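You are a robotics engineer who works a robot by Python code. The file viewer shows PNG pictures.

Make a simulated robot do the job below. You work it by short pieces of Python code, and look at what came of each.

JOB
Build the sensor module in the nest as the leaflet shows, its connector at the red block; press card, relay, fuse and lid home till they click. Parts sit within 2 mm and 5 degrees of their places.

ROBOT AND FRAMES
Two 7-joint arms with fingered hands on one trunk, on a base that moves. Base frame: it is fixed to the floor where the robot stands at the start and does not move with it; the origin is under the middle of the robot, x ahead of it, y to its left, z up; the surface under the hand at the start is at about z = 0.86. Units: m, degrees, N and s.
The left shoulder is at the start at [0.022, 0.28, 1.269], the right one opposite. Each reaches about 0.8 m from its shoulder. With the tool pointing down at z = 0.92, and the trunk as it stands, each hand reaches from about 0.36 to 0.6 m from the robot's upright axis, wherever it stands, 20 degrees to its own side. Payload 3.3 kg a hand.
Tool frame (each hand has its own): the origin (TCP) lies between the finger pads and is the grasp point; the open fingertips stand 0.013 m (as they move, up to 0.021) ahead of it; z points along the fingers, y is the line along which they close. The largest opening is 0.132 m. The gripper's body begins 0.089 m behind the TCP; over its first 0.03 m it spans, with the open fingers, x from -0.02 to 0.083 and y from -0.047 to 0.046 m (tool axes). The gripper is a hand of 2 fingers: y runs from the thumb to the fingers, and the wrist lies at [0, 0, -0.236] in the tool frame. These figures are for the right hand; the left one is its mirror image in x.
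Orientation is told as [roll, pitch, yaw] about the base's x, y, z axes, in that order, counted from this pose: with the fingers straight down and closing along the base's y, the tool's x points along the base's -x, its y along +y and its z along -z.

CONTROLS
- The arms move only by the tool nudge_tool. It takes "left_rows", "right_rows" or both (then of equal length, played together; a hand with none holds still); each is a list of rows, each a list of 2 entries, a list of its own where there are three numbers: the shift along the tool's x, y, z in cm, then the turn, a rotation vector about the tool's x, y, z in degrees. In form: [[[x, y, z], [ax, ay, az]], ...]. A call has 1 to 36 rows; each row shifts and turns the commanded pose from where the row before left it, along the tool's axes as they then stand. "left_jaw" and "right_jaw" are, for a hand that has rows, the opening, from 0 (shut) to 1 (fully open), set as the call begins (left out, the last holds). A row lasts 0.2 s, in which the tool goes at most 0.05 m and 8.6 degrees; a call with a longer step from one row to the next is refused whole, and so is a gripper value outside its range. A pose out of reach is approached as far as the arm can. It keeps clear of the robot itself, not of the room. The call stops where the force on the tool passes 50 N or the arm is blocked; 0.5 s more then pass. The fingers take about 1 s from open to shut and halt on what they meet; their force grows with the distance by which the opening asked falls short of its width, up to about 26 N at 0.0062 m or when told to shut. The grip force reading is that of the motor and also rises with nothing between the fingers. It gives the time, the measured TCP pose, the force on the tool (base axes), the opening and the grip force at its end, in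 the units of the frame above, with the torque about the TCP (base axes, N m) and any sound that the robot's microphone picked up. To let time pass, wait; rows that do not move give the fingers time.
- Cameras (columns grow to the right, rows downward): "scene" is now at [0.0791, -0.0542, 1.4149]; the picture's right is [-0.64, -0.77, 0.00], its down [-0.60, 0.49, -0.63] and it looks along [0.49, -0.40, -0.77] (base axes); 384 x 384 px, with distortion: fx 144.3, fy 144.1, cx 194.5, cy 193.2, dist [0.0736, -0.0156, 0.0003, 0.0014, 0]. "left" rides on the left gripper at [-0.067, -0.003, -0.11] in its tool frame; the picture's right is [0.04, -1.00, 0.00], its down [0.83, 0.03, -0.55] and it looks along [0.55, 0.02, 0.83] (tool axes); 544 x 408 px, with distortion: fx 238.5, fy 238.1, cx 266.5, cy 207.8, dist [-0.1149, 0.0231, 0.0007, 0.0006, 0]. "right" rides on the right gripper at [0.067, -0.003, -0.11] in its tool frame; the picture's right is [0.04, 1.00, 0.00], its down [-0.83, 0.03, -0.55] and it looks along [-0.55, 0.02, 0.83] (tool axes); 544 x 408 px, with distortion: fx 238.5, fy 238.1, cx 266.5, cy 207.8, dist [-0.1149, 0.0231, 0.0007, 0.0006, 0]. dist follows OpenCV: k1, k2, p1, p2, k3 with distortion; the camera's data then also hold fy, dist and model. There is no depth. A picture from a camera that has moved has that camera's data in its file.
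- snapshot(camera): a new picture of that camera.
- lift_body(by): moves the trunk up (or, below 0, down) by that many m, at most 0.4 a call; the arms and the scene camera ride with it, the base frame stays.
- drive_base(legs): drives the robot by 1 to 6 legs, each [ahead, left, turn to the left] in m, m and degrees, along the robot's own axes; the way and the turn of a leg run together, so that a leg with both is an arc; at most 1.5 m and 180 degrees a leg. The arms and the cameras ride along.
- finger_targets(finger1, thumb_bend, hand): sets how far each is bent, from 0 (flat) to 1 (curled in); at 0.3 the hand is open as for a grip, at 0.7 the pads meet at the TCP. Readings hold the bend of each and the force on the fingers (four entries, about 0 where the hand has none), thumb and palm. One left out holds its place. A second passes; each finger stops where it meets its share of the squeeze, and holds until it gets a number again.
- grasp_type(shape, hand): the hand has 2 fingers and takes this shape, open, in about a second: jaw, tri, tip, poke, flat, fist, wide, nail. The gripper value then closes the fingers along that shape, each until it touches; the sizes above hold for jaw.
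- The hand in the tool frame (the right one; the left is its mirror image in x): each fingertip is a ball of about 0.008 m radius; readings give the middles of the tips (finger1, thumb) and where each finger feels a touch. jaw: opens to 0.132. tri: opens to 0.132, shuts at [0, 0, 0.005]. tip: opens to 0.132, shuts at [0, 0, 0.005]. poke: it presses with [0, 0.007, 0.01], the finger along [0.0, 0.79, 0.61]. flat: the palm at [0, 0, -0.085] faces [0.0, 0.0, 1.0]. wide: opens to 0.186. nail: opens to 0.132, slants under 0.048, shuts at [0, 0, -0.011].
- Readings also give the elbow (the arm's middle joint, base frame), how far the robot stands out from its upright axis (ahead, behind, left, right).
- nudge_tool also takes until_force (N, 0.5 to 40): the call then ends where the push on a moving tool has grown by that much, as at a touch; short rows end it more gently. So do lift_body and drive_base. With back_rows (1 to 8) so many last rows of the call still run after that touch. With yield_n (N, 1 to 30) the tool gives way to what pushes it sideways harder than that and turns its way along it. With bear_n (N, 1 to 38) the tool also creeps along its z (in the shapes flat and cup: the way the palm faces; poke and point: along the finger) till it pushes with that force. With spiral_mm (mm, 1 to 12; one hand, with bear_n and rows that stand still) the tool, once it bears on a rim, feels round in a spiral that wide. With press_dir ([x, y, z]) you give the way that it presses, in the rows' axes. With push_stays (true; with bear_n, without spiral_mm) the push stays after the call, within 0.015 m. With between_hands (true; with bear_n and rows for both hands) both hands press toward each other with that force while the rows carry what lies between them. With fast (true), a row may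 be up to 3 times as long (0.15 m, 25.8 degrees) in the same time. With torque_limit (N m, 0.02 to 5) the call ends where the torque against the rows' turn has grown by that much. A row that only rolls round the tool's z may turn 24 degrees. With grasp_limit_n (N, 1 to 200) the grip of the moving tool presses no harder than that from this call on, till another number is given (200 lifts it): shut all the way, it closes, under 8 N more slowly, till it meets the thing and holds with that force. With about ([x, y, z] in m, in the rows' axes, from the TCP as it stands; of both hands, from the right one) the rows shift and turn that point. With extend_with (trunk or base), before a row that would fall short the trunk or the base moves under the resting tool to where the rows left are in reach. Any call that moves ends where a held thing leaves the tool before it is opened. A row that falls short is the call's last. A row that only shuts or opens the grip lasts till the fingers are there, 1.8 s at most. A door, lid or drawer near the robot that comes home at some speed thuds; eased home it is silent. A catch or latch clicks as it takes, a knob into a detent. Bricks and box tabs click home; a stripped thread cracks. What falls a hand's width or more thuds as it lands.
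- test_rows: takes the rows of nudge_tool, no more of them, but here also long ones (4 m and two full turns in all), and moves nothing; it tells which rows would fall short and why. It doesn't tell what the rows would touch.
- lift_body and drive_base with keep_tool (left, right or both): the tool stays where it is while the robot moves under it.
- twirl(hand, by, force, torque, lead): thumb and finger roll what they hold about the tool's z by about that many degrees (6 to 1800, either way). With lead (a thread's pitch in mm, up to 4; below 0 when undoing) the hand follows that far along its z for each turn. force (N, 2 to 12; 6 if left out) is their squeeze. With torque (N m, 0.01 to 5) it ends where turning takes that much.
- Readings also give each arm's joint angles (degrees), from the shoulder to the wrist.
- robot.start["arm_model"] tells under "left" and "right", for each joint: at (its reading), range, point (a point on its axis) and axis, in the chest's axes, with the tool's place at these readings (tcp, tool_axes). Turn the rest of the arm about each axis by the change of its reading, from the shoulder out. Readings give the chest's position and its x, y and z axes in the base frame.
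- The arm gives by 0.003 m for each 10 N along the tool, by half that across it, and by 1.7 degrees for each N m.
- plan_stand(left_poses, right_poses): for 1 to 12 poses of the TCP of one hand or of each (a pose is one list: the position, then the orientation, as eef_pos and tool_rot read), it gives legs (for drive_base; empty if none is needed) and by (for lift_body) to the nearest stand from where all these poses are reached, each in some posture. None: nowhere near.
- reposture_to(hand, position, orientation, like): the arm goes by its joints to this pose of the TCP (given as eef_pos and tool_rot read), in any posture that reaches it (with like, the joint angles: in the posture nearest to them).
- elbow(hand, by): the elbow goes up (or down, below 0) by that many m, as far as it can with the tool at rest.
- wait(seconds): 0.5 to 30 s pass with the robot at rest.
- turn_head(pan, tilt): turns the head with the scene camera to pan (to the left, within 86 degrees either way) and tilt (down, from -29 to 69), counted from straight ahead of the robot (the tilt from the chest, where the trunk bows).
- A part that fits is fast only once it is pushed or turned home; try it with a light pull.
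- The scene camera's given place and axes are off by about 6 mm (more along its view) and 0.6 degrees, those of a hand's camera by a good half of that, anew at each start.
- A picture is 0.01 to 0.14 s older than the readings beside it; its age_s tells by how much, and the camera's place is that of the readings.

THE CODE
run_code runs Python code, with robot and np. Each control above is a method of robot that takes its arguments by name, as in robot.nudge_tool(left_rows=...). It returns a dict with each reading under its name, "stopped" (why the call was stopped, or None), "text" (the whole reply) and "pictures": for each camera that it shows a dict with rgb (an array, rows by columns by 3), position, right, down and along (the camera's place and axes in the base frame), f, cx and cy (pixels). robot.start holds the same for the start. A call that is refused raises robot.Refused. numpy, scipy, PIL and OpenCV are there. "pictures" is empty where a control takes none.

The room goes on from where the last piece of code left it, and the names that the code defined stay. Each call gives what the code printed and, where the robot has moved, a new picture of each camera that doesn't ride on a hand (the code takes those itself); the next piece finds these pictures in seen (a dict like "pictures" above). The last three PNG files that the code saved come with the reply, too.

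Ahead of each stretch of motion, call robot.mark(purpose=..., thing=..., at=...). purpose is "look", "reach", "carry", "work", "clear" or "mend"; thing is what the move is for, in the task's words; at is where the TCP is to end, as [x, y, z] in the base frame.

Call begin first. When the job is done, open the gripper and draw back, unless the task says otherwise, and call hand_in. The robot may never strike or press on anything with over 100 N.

Request:
begin()

```text
The code runs in /workdir/runs/start0.
time_s: 0.0
left_eef_pos: [0.283, -0.0272, 1.1975]
left_tool_rot: [0.0, 0.0, -0.1]
left_force: [0.5, 0.3, -0.4]
left_moment: [0.03, 0.0, 0.0]
left_width: 0.1319
left_finger_force: 0.0
left_shape: jaw
left_bend: [0.3, 0.3]
left_finger forces: [0.0, 0.1, 0.1, 0.0, 0.0, 0.0]
left_fingertips: [[0.0004, 0.0746, 0.0052], [0.0, -0.0756, 0.0048]]
left_joint angles: [140.3, -14.8, -94.8, 78.3, -81.4, 50.4, -84.9]
left_elbow: [0.2002, 0.1821, 1.4785]
right_eef_pos: [0.2914, -0.3876, 1.1061]
right_tool_rot: [0.1, 0.1, 0.0]
right_force: [0.2, -0.1, 0.2]
right_moment: [-0.02, 0.02, 0.0]
right_width: 0.1321
right_finger_force: 0.0
right_shape: jaw
right_bend: [0.3, 0.3]
right_finger forces: [0.0, 0.0, 0.0, 0.1, 0.0, 0.1]
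right_fingertips: [[-0.0004, 0.0732, 0.0053], [0.0001, -0.0741, 0.0054]]
right_joint angles: [-15.3, 132.9, 24.1, 127.0, -64.3, 33.0, 60.1]
right_elbow: [0.107, -0.485, 1.4588]
trunk travel left (down, up): [-0.55, 0.211]
robot x, y, heading: [0.0012, 0.001, 0.2]
stands out: [0.374, 0.281, 0.341, 0.564]
chest position: [0.0063, -0.0029, 1.2679]
chest axes: [[0.9999, 0.0, -0.0132], [0.0, 1.0, 0.0021], [0.0132, -0.0021, 0.9999]]
head pan, tilt: [-39.5, 50.4]
at 0 s; pictures: scene
```

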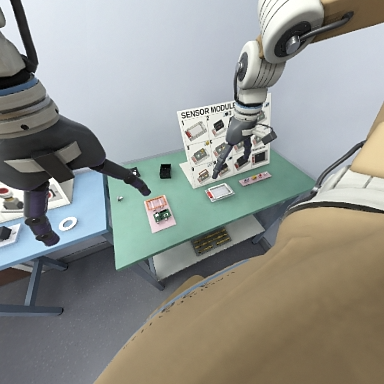

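```python
import numpy as np, cv2
from PIL import Image
print(robot.start.keys())
print(robot.start['text'])
def save(p,name,scale=1,crop=None):
    im=p['rgb'] if isinstance(p,dict) else p
    if crop is not None:
        im=im[crop[1]:crop[3],crop[0]:crop[2]]
    im=cv2.resize(im,None,fx=scale,fy=scale,interpolation=cv2.INTER_CUBIC)
    Image.fromarray(im).save(name)
P={}
for c in ['scene','left','right']:
    r=robot.snapshot(camera=c)
    P[c]=r['pictures'][c]
    print(c,{k:v for k,v in P[c].items() if k!='rgb'})
save(P['scene'],'scene.png',5,(90,80,320,280))
save(P['left'],'left.png',2)
save(P['right'],'right.png',2)
```

```text
dict_keys(['stopped', 'text', 'time_s', 'left_eef_pos', 'left_tool_rot', 'left_force', 'left_moment', 'left_width', 'left_finger_force', 'left_shape', 'left_bend', 'left_finger forces', 'left_fingertips', 'left_joint angles', 'left_elbow', 'right_eef_pos', 'right_tool_rot', 'right_force', 'right_moment', 'right_width', 'right_finger_force', 'right_shape', 'right_bend', 'right_finger forces', 'right_fingertips', 'right_joint angles', 'right_elbow', 'trunk travel left (down, up)', 'robot x, y, heading', 'stands out', 'chest position', 'chest axes', 'head pan, tilt', 'pictures', 'arm_model'])
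time_s: 0.0
left_eef_pos: [0.283, -0.0272, 1.1975]
left_tool_rot: [0.0, 0.0, -0.1]
left_force: [0.5, 0.3, -0.4]
left_moment: [0.03, 0.0, 0.0]
left_width: 0.1319
left_finger_force: 0.0
left_shape: jaw
left_bend: [0.3, 0.3]
left_finger forces: [0.0, 0.1, 0.1, 0.0, 0.0, 0.0]
left_fingertips: [[0.0004, 0.0746, 0.0052], [0.0, -0.0756, 0.0048]]
left_joint angles: [140.3, -14.8, -94.8, 78.3, -81.4, 50.4, -84.9]
left_elbow: [0.2002, 0.1821, 1.4785]
right_eef_pos: [0.2914, -0.3876, 1.1061]
right_tool_rot: [0.1, 0.1, 0.0]
right_force: [0.2, -0.1, 0.2]
right_moment: [-0.02, 0.02, 0.0]
right_width: 0.1321
right_finger_force: 0.0
right_shape: jaw
right_bend: [0.3, 0.3]
right_finger forces: [0.0, 0.0, 0.0, 0.1, 0.0, 0.1]
right_fingertips: [[-0.0004, 0.0732, 0.0053], [0.0001, -0.0741, 0.0054]]
right_joint angles: [-15.3, 132.9, 24.1, 127.0, -64.3, 33.0, 60.1]
right_elbow: [0.107, -0.485, 1.4588]
trunk travel left (down, up): [-0.55, 0.211]
robot x, y, heading: [0.0012, 0.001, 0.2]
stands out: [0.374, 0.281, 0.341, 0.564]
chest position: [0.0063, -0.0029, 1.2679]
chest axes: [[0.9999, 0.0, -0.0132], [0.0, 1.0, 0.0021], [0.0132, -0.0021, 0.9999]]
head pan, tilt: [-39.5, 50.4]
scene {'position': array([ 0.0791, -0.0542,  1.4149]), 'right': array([-0.636 , -0.7717,  0.    ]), 'down': array([-0.5964,  0.4915, -0.6346]), 'along': array([ 0.4897, -0.4036, -0.7728]), 'f': 144.3, 'cx': 194.5, 'cy': 193.2, 'fy': 144.1, 'dist': array([ 0.0736, -0.0156,  0.0003,  0.0014,  0.    ]), 'model': 'radial', 'age_s': 0.042}
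left {'position': array([ 0.3517, -0.0301,  1.3061]), 'right': array([-4.160e-02, -9.992e-01, -4.000e-04]), 'down': array([-0.8322,  0.0344,  0.5535]), 'along': array([-0.553 ,  0.0234, -0.8329]), 'f': 238.5, 'cx': 266.5, 'cy': 207.8, 'fy': 238.1, 'dist': array([-0.1149,  0.0231,  0.0007,  0.0006,  0.    ]), 'model': 'radial', 'age_s': 0.041}
right {'position': array([ 0.2225, -0.3909,  1.2168]), 'right': array([-0.0408,  0.9992,  0.0012]), 'down': array([0.8325, 0.0334, 0.553 ]), 'along': array([ 0.5525,  0.0236, -0.8332]), 'f': 238.5, 'cx': 266.5, 'cy': 207.8, 'fy': 238.1, 'dist': array([-0.1149,  0.0231,  0.0007,  0.0006,  0.    ]), 'model': 'radial', 'age_s': 0.043}
at 0 s; pictures: scene.png, left.png, right.png
```

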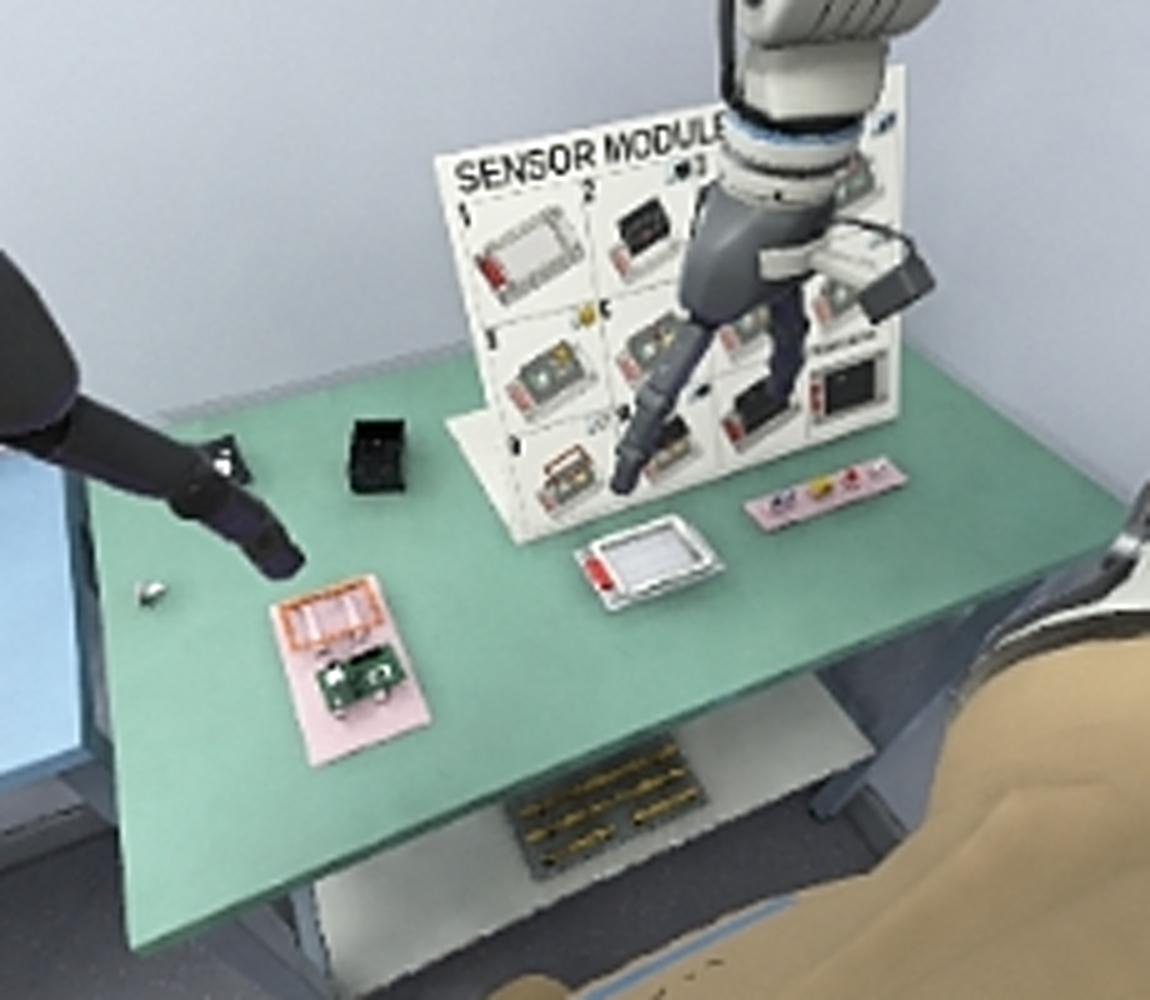

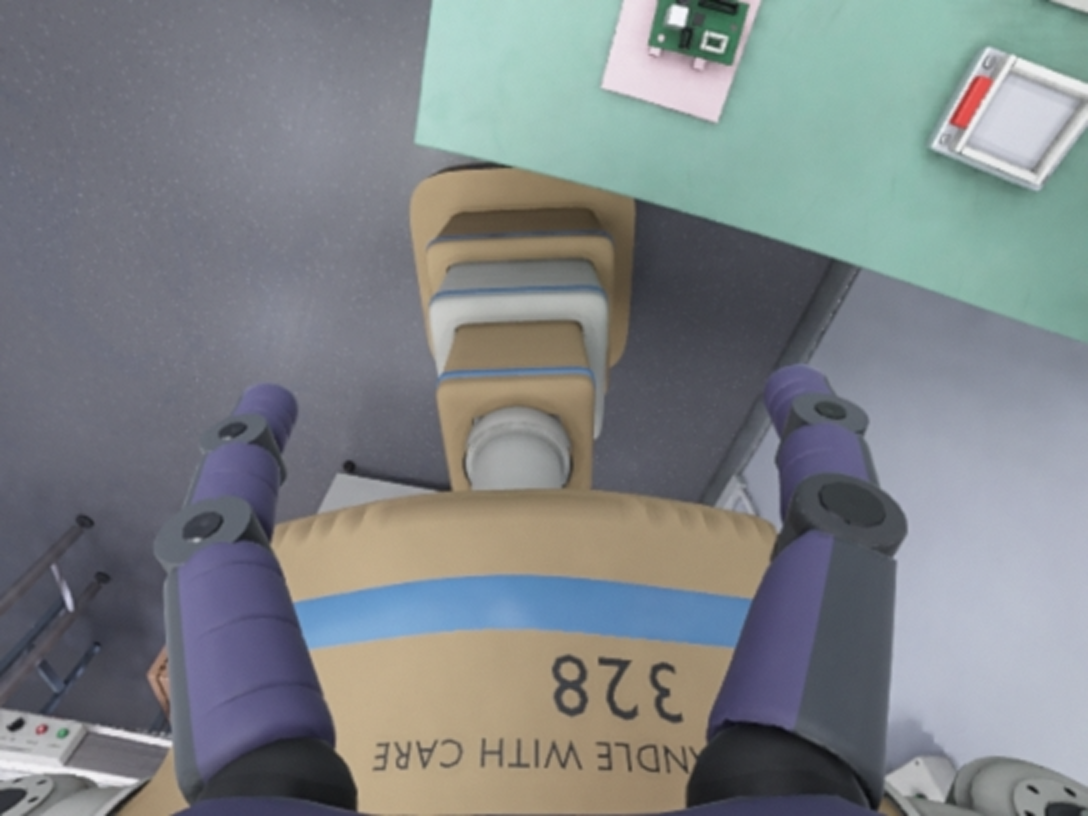

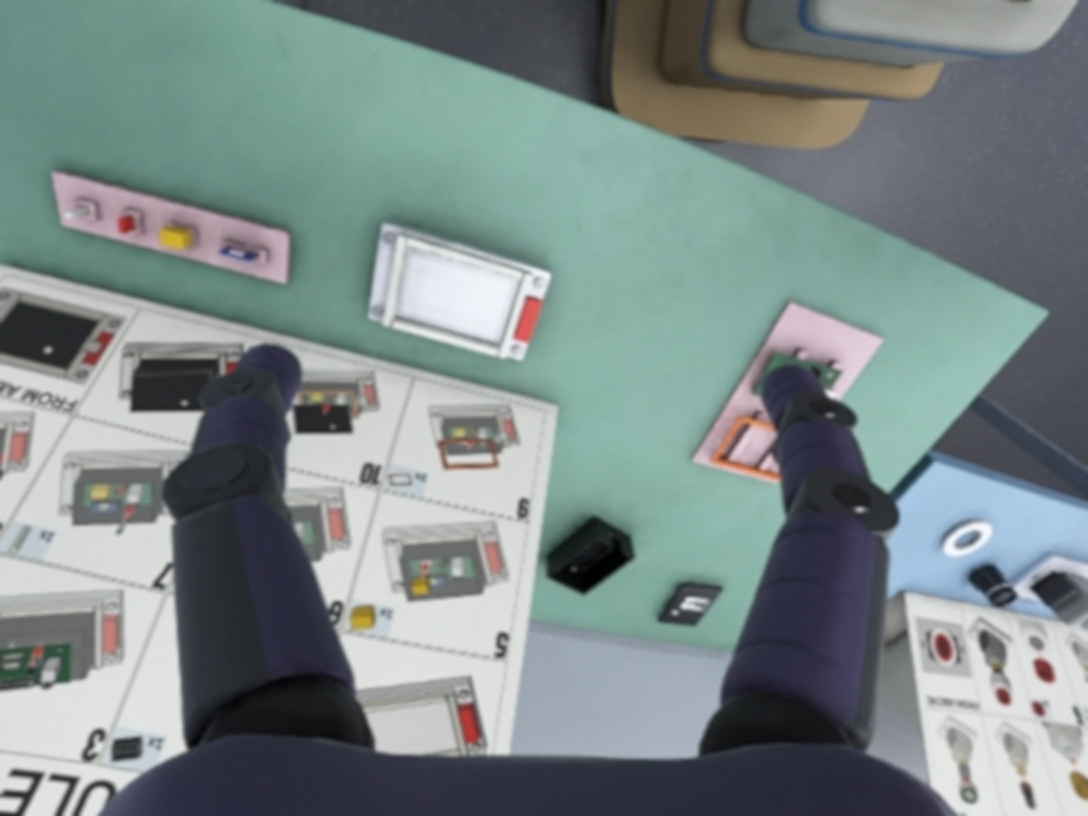

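```python
from scipy.spatial.transform import Rotation as Rot
import pickle
def K(p): return np.array([[p['f'],0,p['cx']],[0,p.get('fy',p['f']),p['cy']],[0,0,1]])
def Rc(p):
    M=np.array([p['right'],p['down'],p['along']],float).T
    U,S,Vt=np.linalg.svd(M); return U@Vt
def ray(p,uv):
    uv=np.array(uv,float).reshape(-1,1,2)
    n=cv2.undistortPointsIter(uv,K(p),np.array(p['dist'],float),None,None,(cv2.TERM_CRITERIA_COUNT|cv2.TERM_CRITERIA_EPS,100,1e-9)).reshape(-1,2)
    d=np.c_[n,np.ones(len(n))]@Rc(p).T
    return d/np.linalg.norm(d,axis=1,keepdims=True)
def hit(p,uv,z):
    d=ray(p,uv); o=np.array(p['position'])
    t=(z-o[2])/d[:,2]
    return o+d*t[:,None]
def proj(p,X):
    X=np.array(X,float).reshape(-1,3)
    c=(X-np.array(p['position']))@Rc(p)
    x=c[:,0]/c[:,2]; y=c[:,1]/c[:,2]
    k1,k2,p1,p2,k3=p['dist']
    r2=x*x+y*y; f=1+k1*r2+k2*r2**2+k3*r2**3
    xd=x*f+2*p1*x*y+p2*(r2+2*x*x); yd=y*f+p1*(r2+2*y*y)+2*p2*x*y
    out=np.c_[xd*p['f']+p['cx'],yd*p.get('fy',p['f'])+p['cy']]
    out[(c[:,2]<=0)|(r2>4.0)]=-1000
    return out
def tri(ps,uvs):
    A=np.zeros((3,3));b=np.zeros(3);L=[]
    for p,uv in zip(ps,uvs):
        d=ray(p,uv)[0];o=np.array(p['position']);M=np.eye(3)-np.outer(d,d);A+=M;b+=M@o;L.append((M,o))
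    X=np.linalg.solve(A,b)
    return X,[np.linalg.norm(M@(X-o)) for M,o in L]
def rect(p,o,eu,ev,w,h,res):
    # picture of plane: o is top-left, eu right, ev down
    u,v=np.meshgrid(np.arange(int(w/res))*res,np.arange(int(h/res))*res)
    X=np.array(o)+u[...,None]*np.array(eu)+v[...,None]*np.array(ev)
    q=proj(p,X.reshape(-1,3)).reshape(u.shape+(2,)).astype(np.float32)
    return cv2.remap(p['rgb'],q[...,0],q[...,1],cv2.INTER_CUBIC)
def top(p,z,x0,x1,y0,y1,res,grid=0.05):
    im=rect(p,[x1,y1,z],[0,-1,0],[-1,0,0],y1-y0,x1-x0,res).copy()
    if grid:
        for x in np.arange(np.ceil(x0/grid)*grid,x1,grid):
            v=int(round((x1-x)/res)); cv2.line(im,(0,v),(12,v),(255,0,0),1); cv2.putText(im,'%.3f'%x,(14,v+4),0,0.4,(255,0,0),1)
            for y in np.arange(np.ceil(y0/grid)*grid,y1,grid):
                u=int(round((y1-y)/res)); cv2.drawMarker(im,(u,v),(255,0,0),cv2.MARKER_CROSS,5,1)
        for y in np.arange(np.ceil(y0/grid)*grid,y1,grid):
            u=int(round((y1-y)/res)); cv2.line(im,(u,0),(u,12),(255,0,0),1); cv2.putText(im,'%.3f'%y,(u-20,24),0,0.4,(255,0,0),1)
    return im
P0=dict(P)
for c in P:
    Image.fromarray(top(P[c],0.86,0.15,0.8,-0.85,0.15,0.0009)).save('top_%s.png'%c)
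print(robot.start['arm_model'])
```

```text
{'left': {'at': [140.31, -14.79, -94.81, 78.34, -81.37, 50.45, -84.93], 'range': [[-66.0, 170.0], [-23.0, 147.0], [-147.0, 147.0], [2.0, 144.0], [-84.0, 84.0], [-115.0, 115.0], [-172.0, 172.0]], 'point': [[0.0166, 0.2169, 0.0005], [0.0166, 0.2829, 0.0003], [0.0704, 0.2608, 0.0655], [0.1931, 0.1818, 0.2106], [0.2165, -0.0169, 0.2146], [0.2715, -0.0219, 0.1704], [0.2724, -0.022, 0.1154]], 'axis': [[0.0, -1.0, 0.0021], [-0.7713, 0.0014, 0.6365], [-0.6154, 0.2537, -0.7462], [0.7822, 0.0798, -0.6179], [-0.6224, 0.0537, -0.7809], [0.0886, 0.9961, -0.0022], [-0.0154, 0.0035, 0.9999]], 'slides': [False, False, False, False, False, False, False], 'tcp': [0.2751, -0.0227, -0.066], 'tool_axes': [[-0.9999, 0.0002, -0.0154], [0.0002, 1.0, -0.0035], [0.0154, -0.0035, -0.9999]]}, 'right': {'at': [-15.3, 132.91, 24.14, 126.96, -64.29, 32.97, 60.11], 'range': [[-66.0, 170.0], [-23.0, 147.0], [-147.0, 147.0], [2.0, 144.0], [-84.0, 84.0], [-115.0, 115.0], [-172.0, 172.0]], 'point': [[0.0166, -0.2114, 0.0014], [0.0166, -0.2775, 0.0015], [0.0321, -0.3414, 0.0591], [0.0956, -0.4825, 0.1948], [0.2465, -0.3632, 0.14], [0.2808, -0.3826, 0.0812], [0.2816, -0.3827, 0.0262]], 'axis': [[0.0, -1.0, 0.0021], [-0.9653, 0.0006, 0.2613], [0.1779, -0.731, 0.6588], [-0.2202, 0.6229, 0.7507], [0.7188, -0.4166, 0.5565], [0.4986, 0.8668, 0.0048], [0.0152, -0.0032, -0.9999]], 'slides': [False, False, False, False, False, False, False], 'tcp': [0.2844, -0.3833, -0.1551], 'tool_axes': [[-0.9999, 0.0003, -0.0152], [0.0004, 1.0, -0.0032], [0.0152, -0.0032, -0.9999]]}}
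at 0 s; pictures: top_scene.png, top_left.png, top_right.png
```

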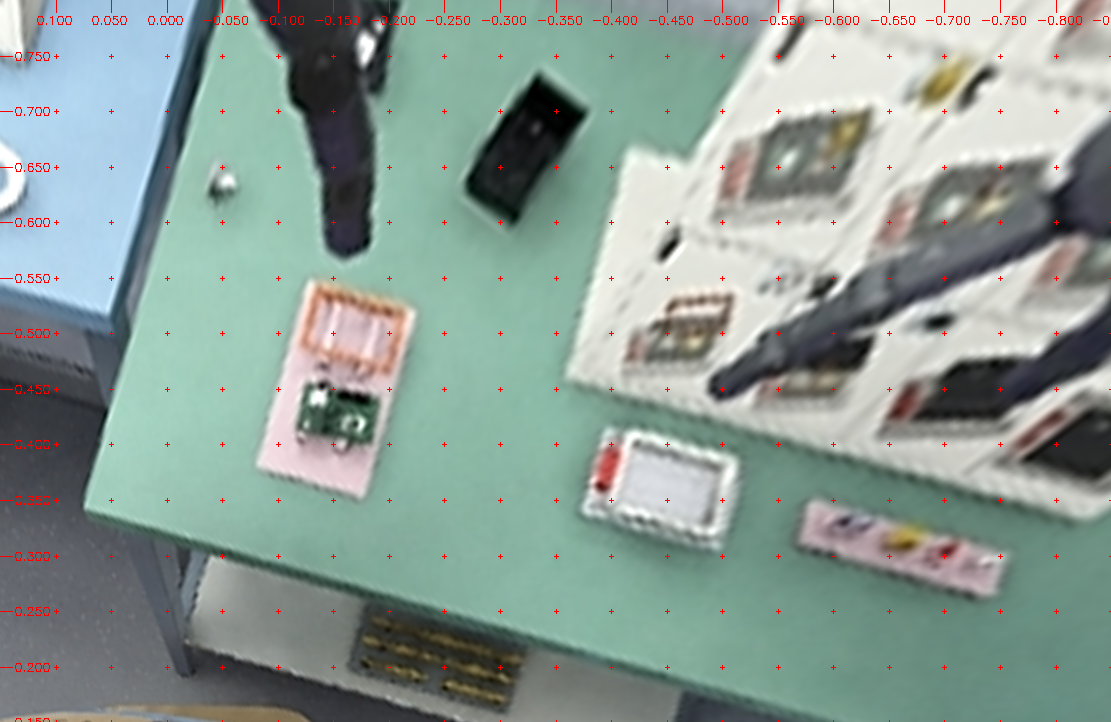

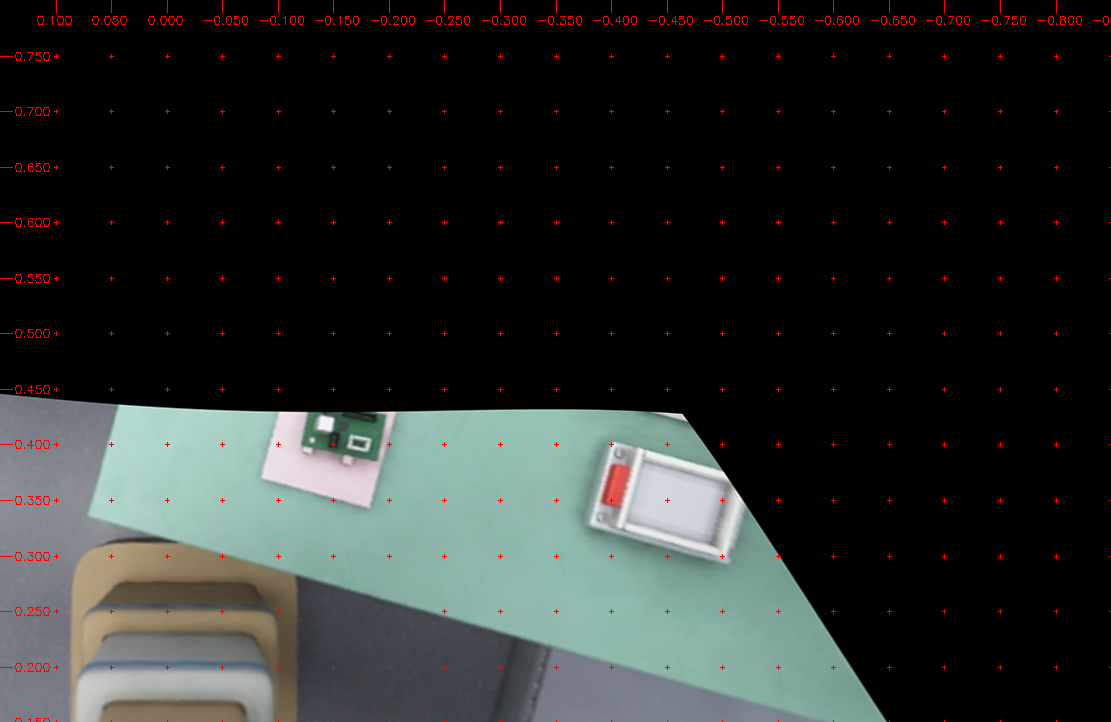

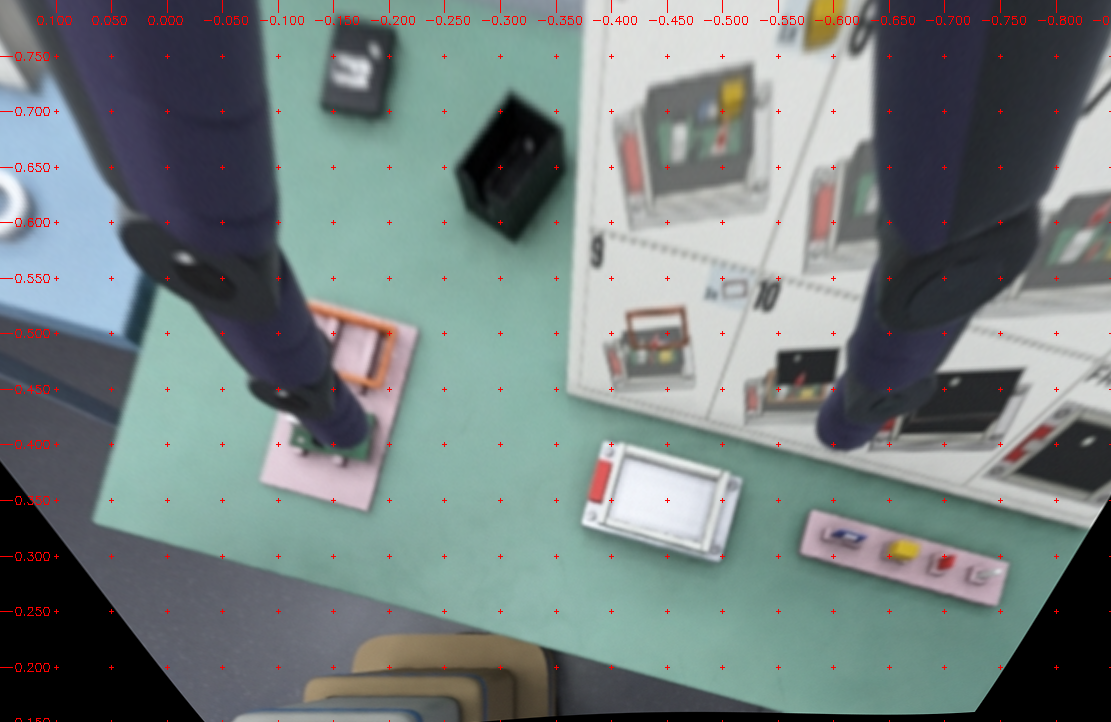

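```python
S=P['scene'];Rr=P['right']
def sc(u,v): return (90+(u+0.5)/5-0.5,80+(v+0.5)/5-0.5)
def h2(u,v): return ((u+0.5)/2-0.5,(v+0.5)/2-0.5)
pts={'bl':(sc(519,543),h2(557,406)),'5':(sc(491,340),h2(499,645)),'9':(sc(513,445),h2(522,508)),'relay':(sc(586,315),h2(363,617)),'red1':(sc(490,273),h2(468,722)),'redA':(sc(817,397),h2(97,348)),'house2':(sc(681,171),h2(127,748))}
XX={}
for k,(a,b) in pts.items():
    X,e=tri([S,Rr],[a,b]);XX[k]=X;print(k,X.round(4),np.round(e,4))
A=np.array(list(XX.values()));c=A.mean(0);n=np.linalg.svd(A-c)[2][2];print(c,n,(A-c)@n)
if n[0]>0:n=-n
eu=np.cross([0,0,1],n);eu/=np.linalg.norm(eu);ev=np.cross(eu,n)
print(eu,ev)
if ev[2]>0: ev=-ev
o=XX['bl']-ev*0.42-eu*0.02
LEAF=(o,eu,ev)
Image.fromarray(rect(Rr,o,eu,ev,0.54,0.44,0.0004)).save('lr.png')
Image.fromarray(rect(S,o,eu,ev,0.54,0.44,0.0004)).save('ls.png')
```

```text
bl [ 0.4539 -0.3598  0.8596] [0.0052 0.0052]
5 [ 0.5509 -0.4032  1.0291] [0.0024 0.0024]
9 [ 0.5    -0.3891  0.9422] [0.0051 0.0051]
relay [ 0.5273 -0.5     1.0267] [0.0032 0.0032]
red1 [ 0.5757 -0.423   1.0749] [0.0032 0.0032]
redA [ 0.3742 -0.7108  0.9192] [0.003 0.003]
house2 [ 0.55   -0.6326  1.1142] [0.0008 0.0008]
[ 0.50456267 -0.48834903  0.99514565] [-0.78818886  0.25230567  0.56133784] [-0.00369159  0.00403523 -0.00103639 -0.00314044  0.00521033  0.00400807
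 -0.00538521]
[-0.30486915 -0.95239425  0.        ] [-0.53461493  0.17113459 -0.82758675]
at 0 s; pictures: lr.png, ls.png
```

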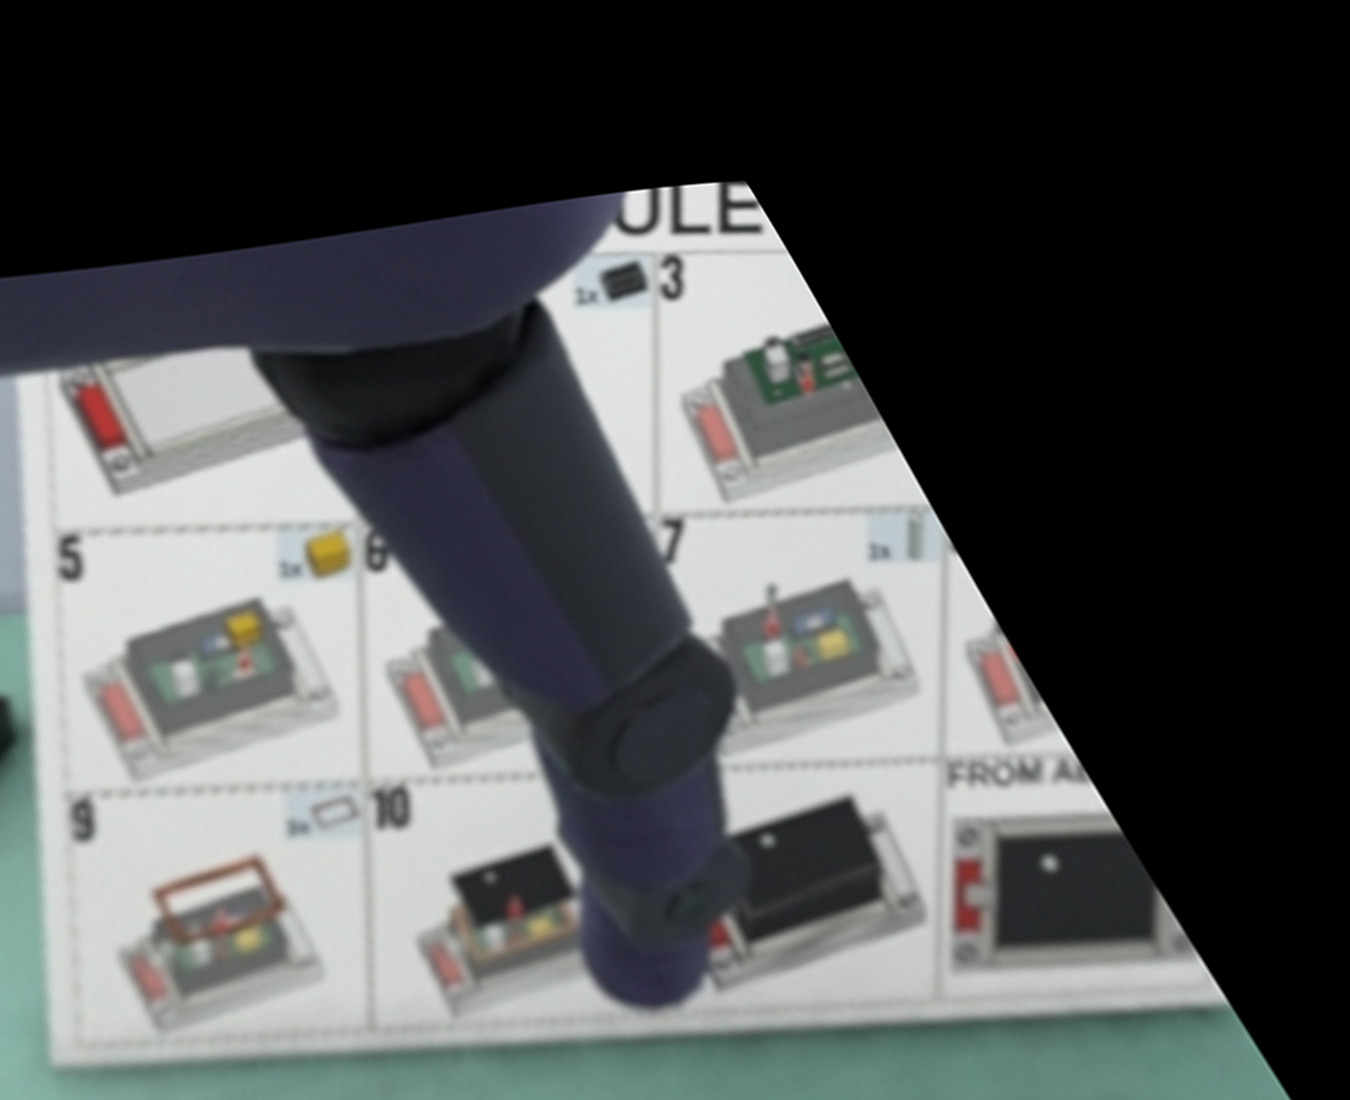

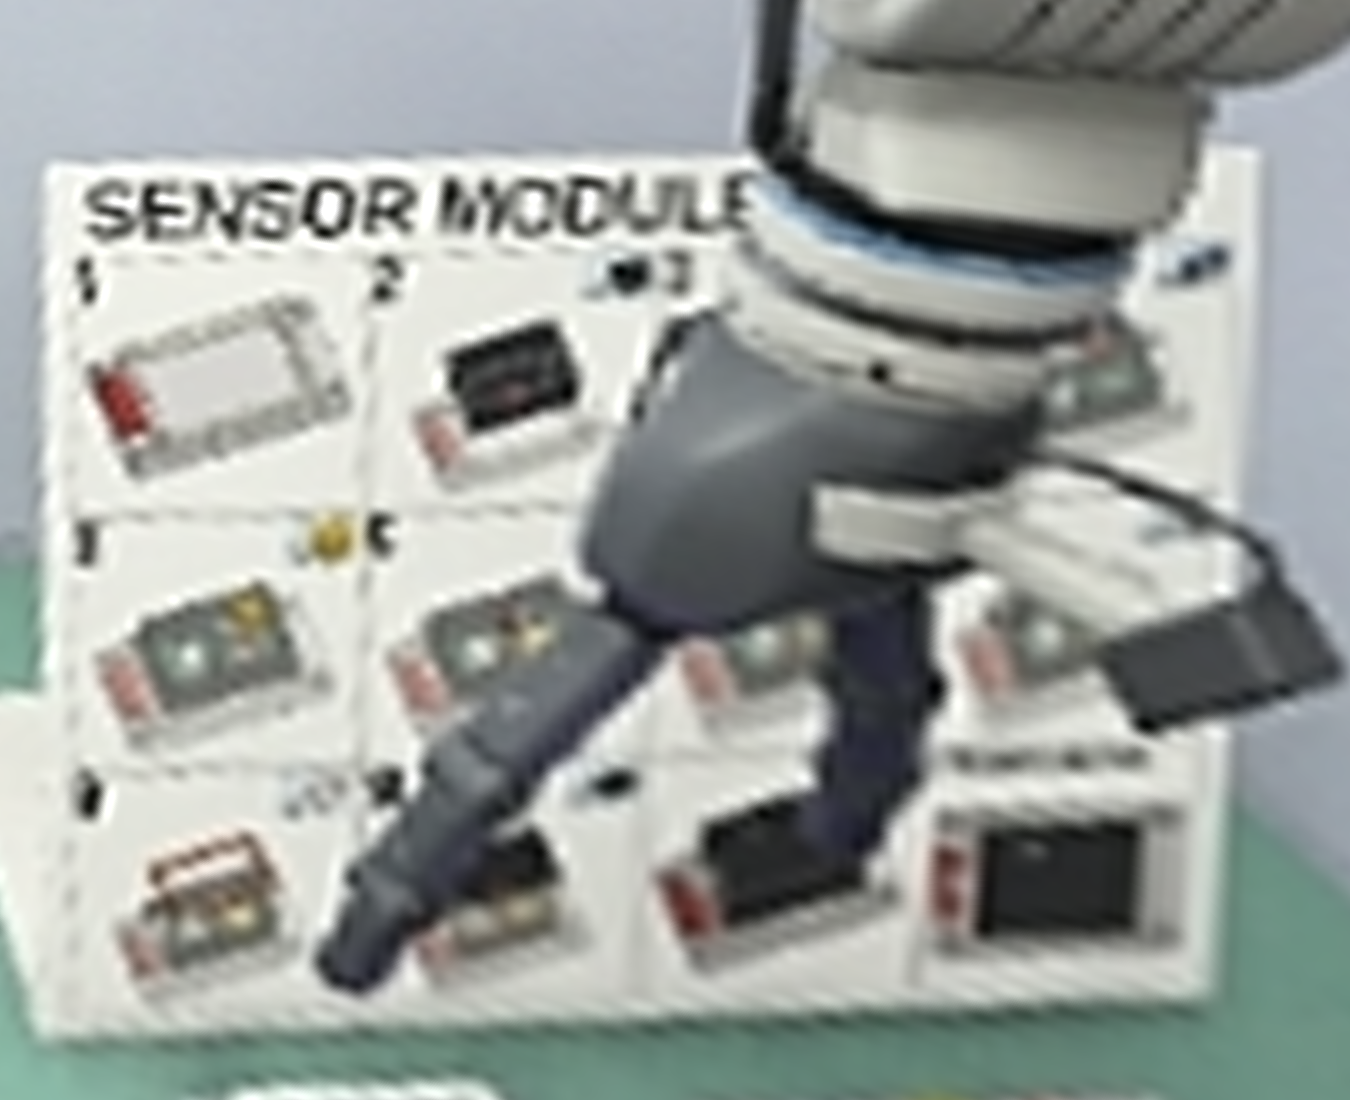

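```python
L=P['left']
print('wall',hit(L,[h2(845,275),h2(715,495)],0.0))
print('table edge L',hit(L,[h2(416,143),h2(760,235),h2(1080,338)],0.86))
print('table edge R',hit(Rr,[h2(1047,313),h2(700,145),h2(290,5)],0.86))
e=hit(L,[h2(416,143),h2(1080,338)],0.86);d=e[0]-e[1];print(np.degrees(np.arctan2(d[1],d[0]))-90)
e=hit(Rr,[h2(1047,313),h2(290,5)],0.86);d=e[0]-e[1];print(np.degrees(np.arctan2(d[1],d[0]))-90)
for z in (0.1,0.2,0.3): print('base',z,hit(L,[h2(420,180),h2(520,168),h2(632,200)],z).round(3).tolist(),hit(Rr,[h2(615,110),h2(800,148),h2(865,110)],z).round(3).tolist())
def sc1(u,v): return (u,v)
print('legs',hit(S,[(162,289),(268,196),(251,243)],0.0))
save(S,'scene.png',3)
save(Rr['rgb'][::-1,::-1],'r1.png',7,(170,80,290,170))
save(Rr['rgb'][::-1,::-1],'r2.png',7,(385,255,530,335))
```

```text
wall [[-0.06255439 -0.91168309  0.        ]
 [-0.90134312 -0.66280672  0.        ]]
table edge L [[ 0.33577155  0.06977184  0.86      ]
 [ 0.24884506 -0.23579806  0.86      ]
 [ 0.13793636 -0.64660647  0.86      ]]
table edge R [[ 0.33157053  0.06554535  0.86      ]
 [ 0.23394742 -0.27726586  0.86      ]
 [ 0.1617968  -0.54269965  0.86      ]]
-15.438034739154418
-15.595515080289559
base 0.1 [[0.228, 0.242, 0.1], [0.241, 0.006, 0.1], [0.161, -0.257, 0.1]] [[0.205, -0.224, 0.1], [0.244, 0.187, 0.1], [0.156, 0.309, 0.1]]
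base 0.2 [[0.238, 0.22, 0.2], [0.25, 0.003, 0.2], [0.177, -0.238, 0.2]] [[0.206, -0.239, 0.2], [0.242, 0.135, 0.2], [0.162, 0.247, 0.2]]
base 0.3 [[0.249, 0.197, 0.3], [0.26, 0.0, 0.3], [0.193, -0.219, 0.3]] [[0.208, -0.254, 0.3], [0.24, 0.083, 0.3], [0.168, 0.184, 0.3]]
legs [[ 0.37169478  0.04458274  0.        ]
 [ 0.36870275 -1.4599517   0.        ]
 [ 0.14149981 -0.8177662   0.        ]]
at 0 s; pictures: scene.png, r1.png, r2.png
```

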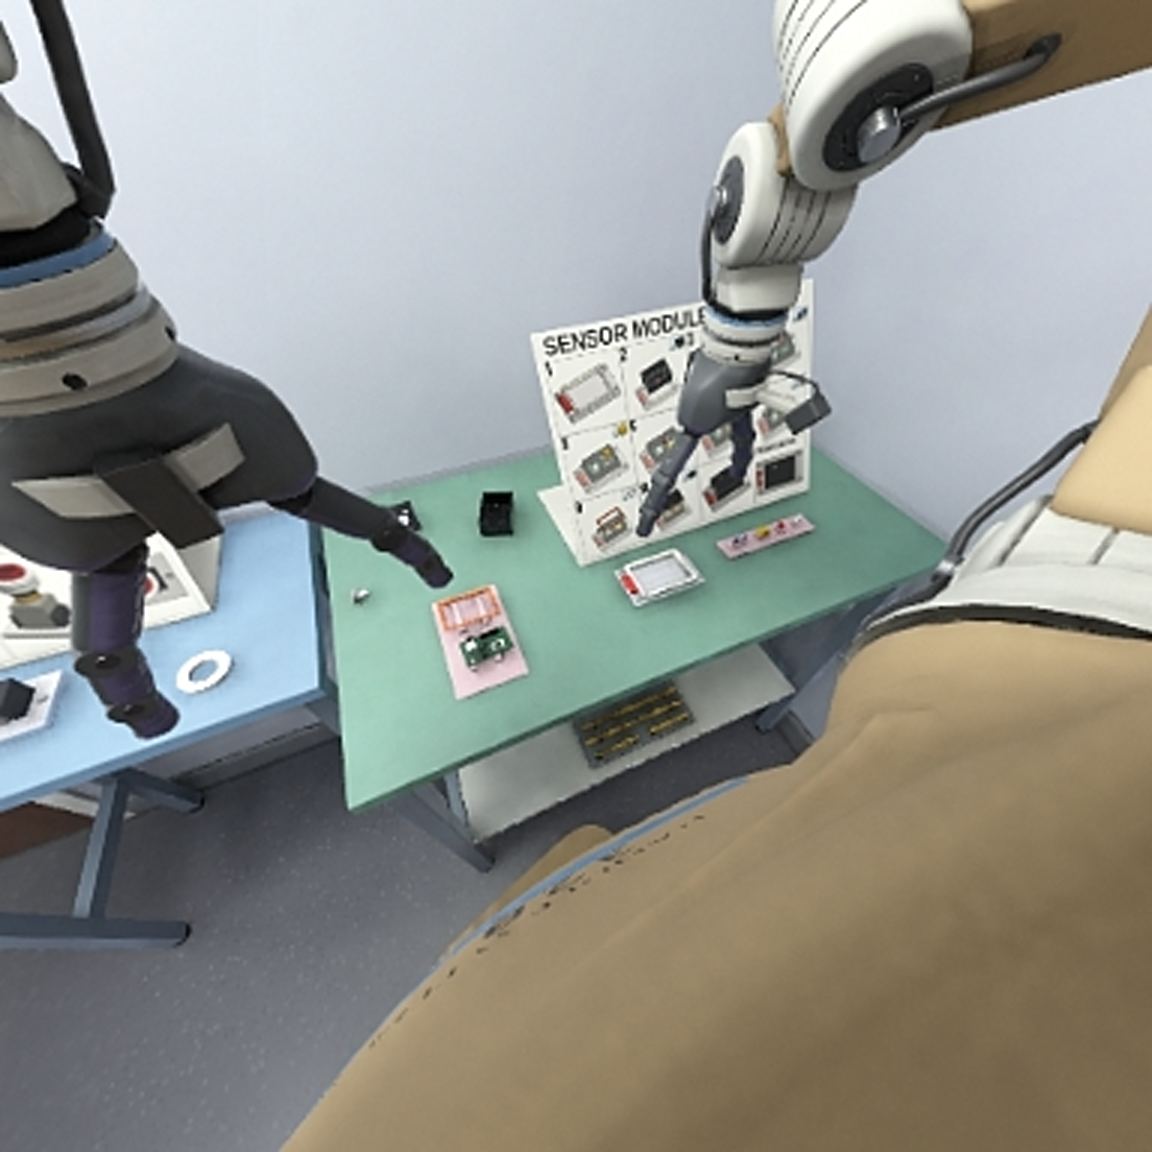

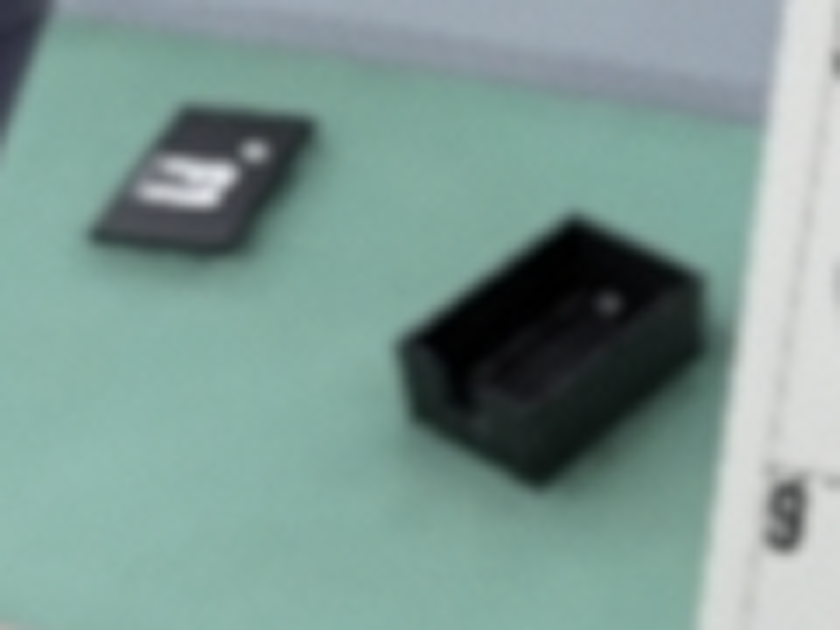

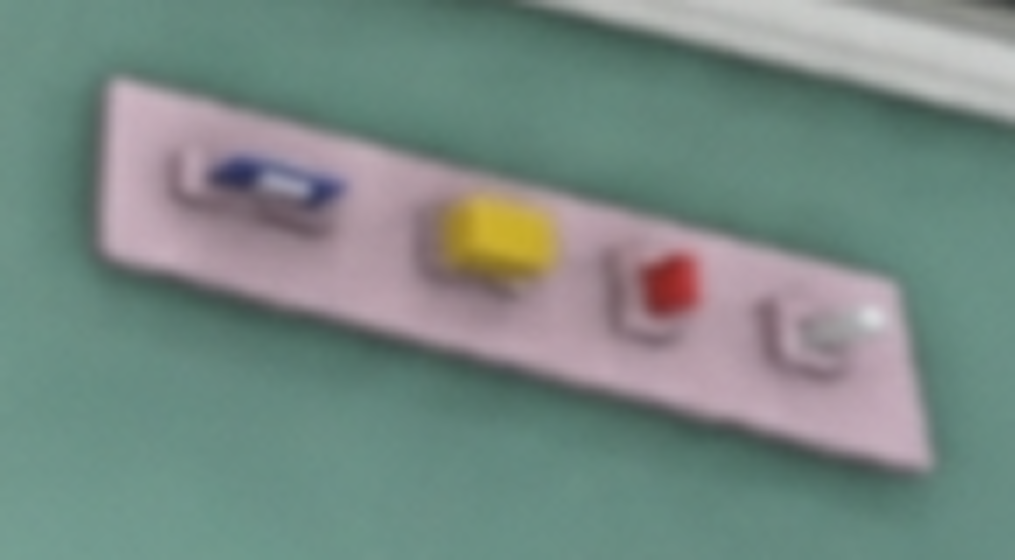

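```python
TH=np.radians(-15.5)
eU=np.array([np.cos(TH),np.sin(TH),0]);eV=np.array([-np.sin(TH),np.cos(TH),0]);eZ=np.array([0,0,1.])
def T2B(u,v,z=0): return u*eU+v*eV+z*eZ
def B2T(X): X=np.array(X,float); return np.stack([X@eU,X@eV,X[...,2]],-1)
def r1(u,v): return (543-(170+(u+.5)/7-.5),407-(80+(v+.5)/7-.5))
def r2(u,v): return (543-(385+(u+.5)/7-.5),407-(255+(v+.5)/7-.5))
print('lid',B2T(hit(Rr,[r1(183,105),r1(318,116),r1(240,245),r1(88,237),r1(254,151)],0.868)).round(3))
print('house top',B2T(hit(Rr,[r1(575,212),r1(708,276),r1(530,410),r1(395,345)],0.895)).round(3))
print('house bot',B2T(hit(Rr,[r1(703,345),r1(540,490),r1(410,415)],0.86)).round(3))
print('conn',B2T(hit(S,[sc(150,593)],0.868)).round(3))
print('table',B2T(hit(S,[(350/3,808/3),(950/3,547/3),(815/3,445/3),(370/3,495/3),(530/3,455/3)],0.86)).round(3))
print('leg',B2T(hit(S,[(487/3,868/3),(765/3,730/3)],0.0)).round(3))
for z in (0.1,0.15,0.2,0.25,0.3): print('shelf',z,B2T(hit(S,[(474/3,840/3),(793/3,690/3)],z)).round(3).tolist())
for nm,pos in [('lid',T2B(0.75,0.02,0.87)),('housing',T2B(0.70,-0.13,0.89)),('conn',T2B(0.61,0.12,0.87)),('nest',T2B(0.455,-0.335,0.9))]:
    for hand in ('left','right'):
        for rot in ([0,0,-15],[0,-30,-15]):
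            try:
                r=robot.plan_stand(**{hand+'_poses':[list(pos)+rot]})
                print(nm,hand,rot,{k:v for k,v in r.items() if k not in('pictures','stopped','text')})
            except Exception as e: print(nm,hand,e)
print(r['text'])
```

```text
lid [[ 0.787  0.055  0.868]
 [ 0.793  0.002  0.868]
 [ 0.716 -0.008  0.868]
 [ 0.706  0.047  0.868]
 [ 0.767  0.014  0.868]]
house top [[ 0.731 -0.127  0.895]
 [ 0.713 -0.177  0.895]
 [ 0.641 -0.148  0.895]
 [ 0.656 -0.1    0.895]]
house bot [[ 0.722 -0.172  0.86 ]
 [ 0.644 -0.146  0.86 ]
 [ 0.663 -0.095  0.86 ]]
conn [[0.616 0.12  0.868]]
table [[ 0.309  0.161  0.86 ]
 [ 0.321 -0.81   0.86 ]
 [ 0.648 -0.824  0.86 ]
 [ 0.869  0.075  0.86 ]
 [ 0.872 -0.252  0.86 ]]
leg [[ 0.343  0.14   0.   ]
 [ 0.337 -0.783  0.   ]]
shelf 0.1 [[0.396, 0.143, 0.1], [0.388, -0.895, 0.1]]
shelf 0.15 [[0.385, 0.137, 0.15], [0.377, -0.862, 0.15]]
shelf 0.2 [[0.373, 0.13, 0.2], [0.366, -0.829, 0.2]]
shelf 0.25 [[0.361, 0.123, 0.25], [0.354, -0.797, 0.25]]
shelf 0.3 [[0.35, 0.117, 0.3], [0.343, -0.764, 0.3]]
lid left [0, 0, -15] {'legs': [[0.0, -0.075, 0.0], [0.0, 0.0, -90.0]], 'by': -0.1}
lid left [0, -30, -15] {'legs': [[0.0, 0.0, -60.0]], 'by': -0.2}
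lid right [0, 0, -15] {'legs': [[0.375, 0.375, 0.0]], 'by': -0.1}
lid right [0, -30, -15] {'legs': [[0.0, 0.0, 30.0]], 'by': -0.2}
housing left [0, 0, -15] {'legs': [[0.0, -0.225, 0.0], [0.0, 0.0, -60.0]], 'by': -0.1}
housing left [0, -30, -15] {'legs': [[0.0, -0.075, 0.0], [0.0, 0.0, -60.0]], 'by': -0.1}
housing right [0, 0, -15] {'legs': [[0.0, 0.0, 60.0]], 'by': 0.0}
housing right [0, -30, -15] {'legs': [[0.0, 0.0, 15.0]], 'by': -0.1}
conn left [0, 0, -15] {'legs': [[0.0, 0.0, -60.0]], 'by': 0.0}
conn left [0, -30, -15] {'legs': [[0.0, 0.0, -30.0]], 'by': -0.1}
conn right [0, 0, -15] {'legs': [[0.075, 0.225, 0.0], [0.0, 0.0, 15.0]], 'by': -0.1}
conn right [0, -30, -15] {'legs': [[0.0, 0.0, 30.0]], 'by': 0.0}
nest left [0, 0, -15] {'legs': [[0.0, -0.375, 0.0], [0.0, 0.0, -15.0]], 'by': 0.0}
nest left [0, -30, -15] {'legs': [[-0.075, -0.45, 0.0]], 'by': 0.0}
nest right [0, 0, -15] {'legs': [], 'by': 0.0}
nest right [0, -30, -15] {'legs': [], 'by': 0.0}
legs: []
by: 0.0
at 0 s; pictures: scene
```

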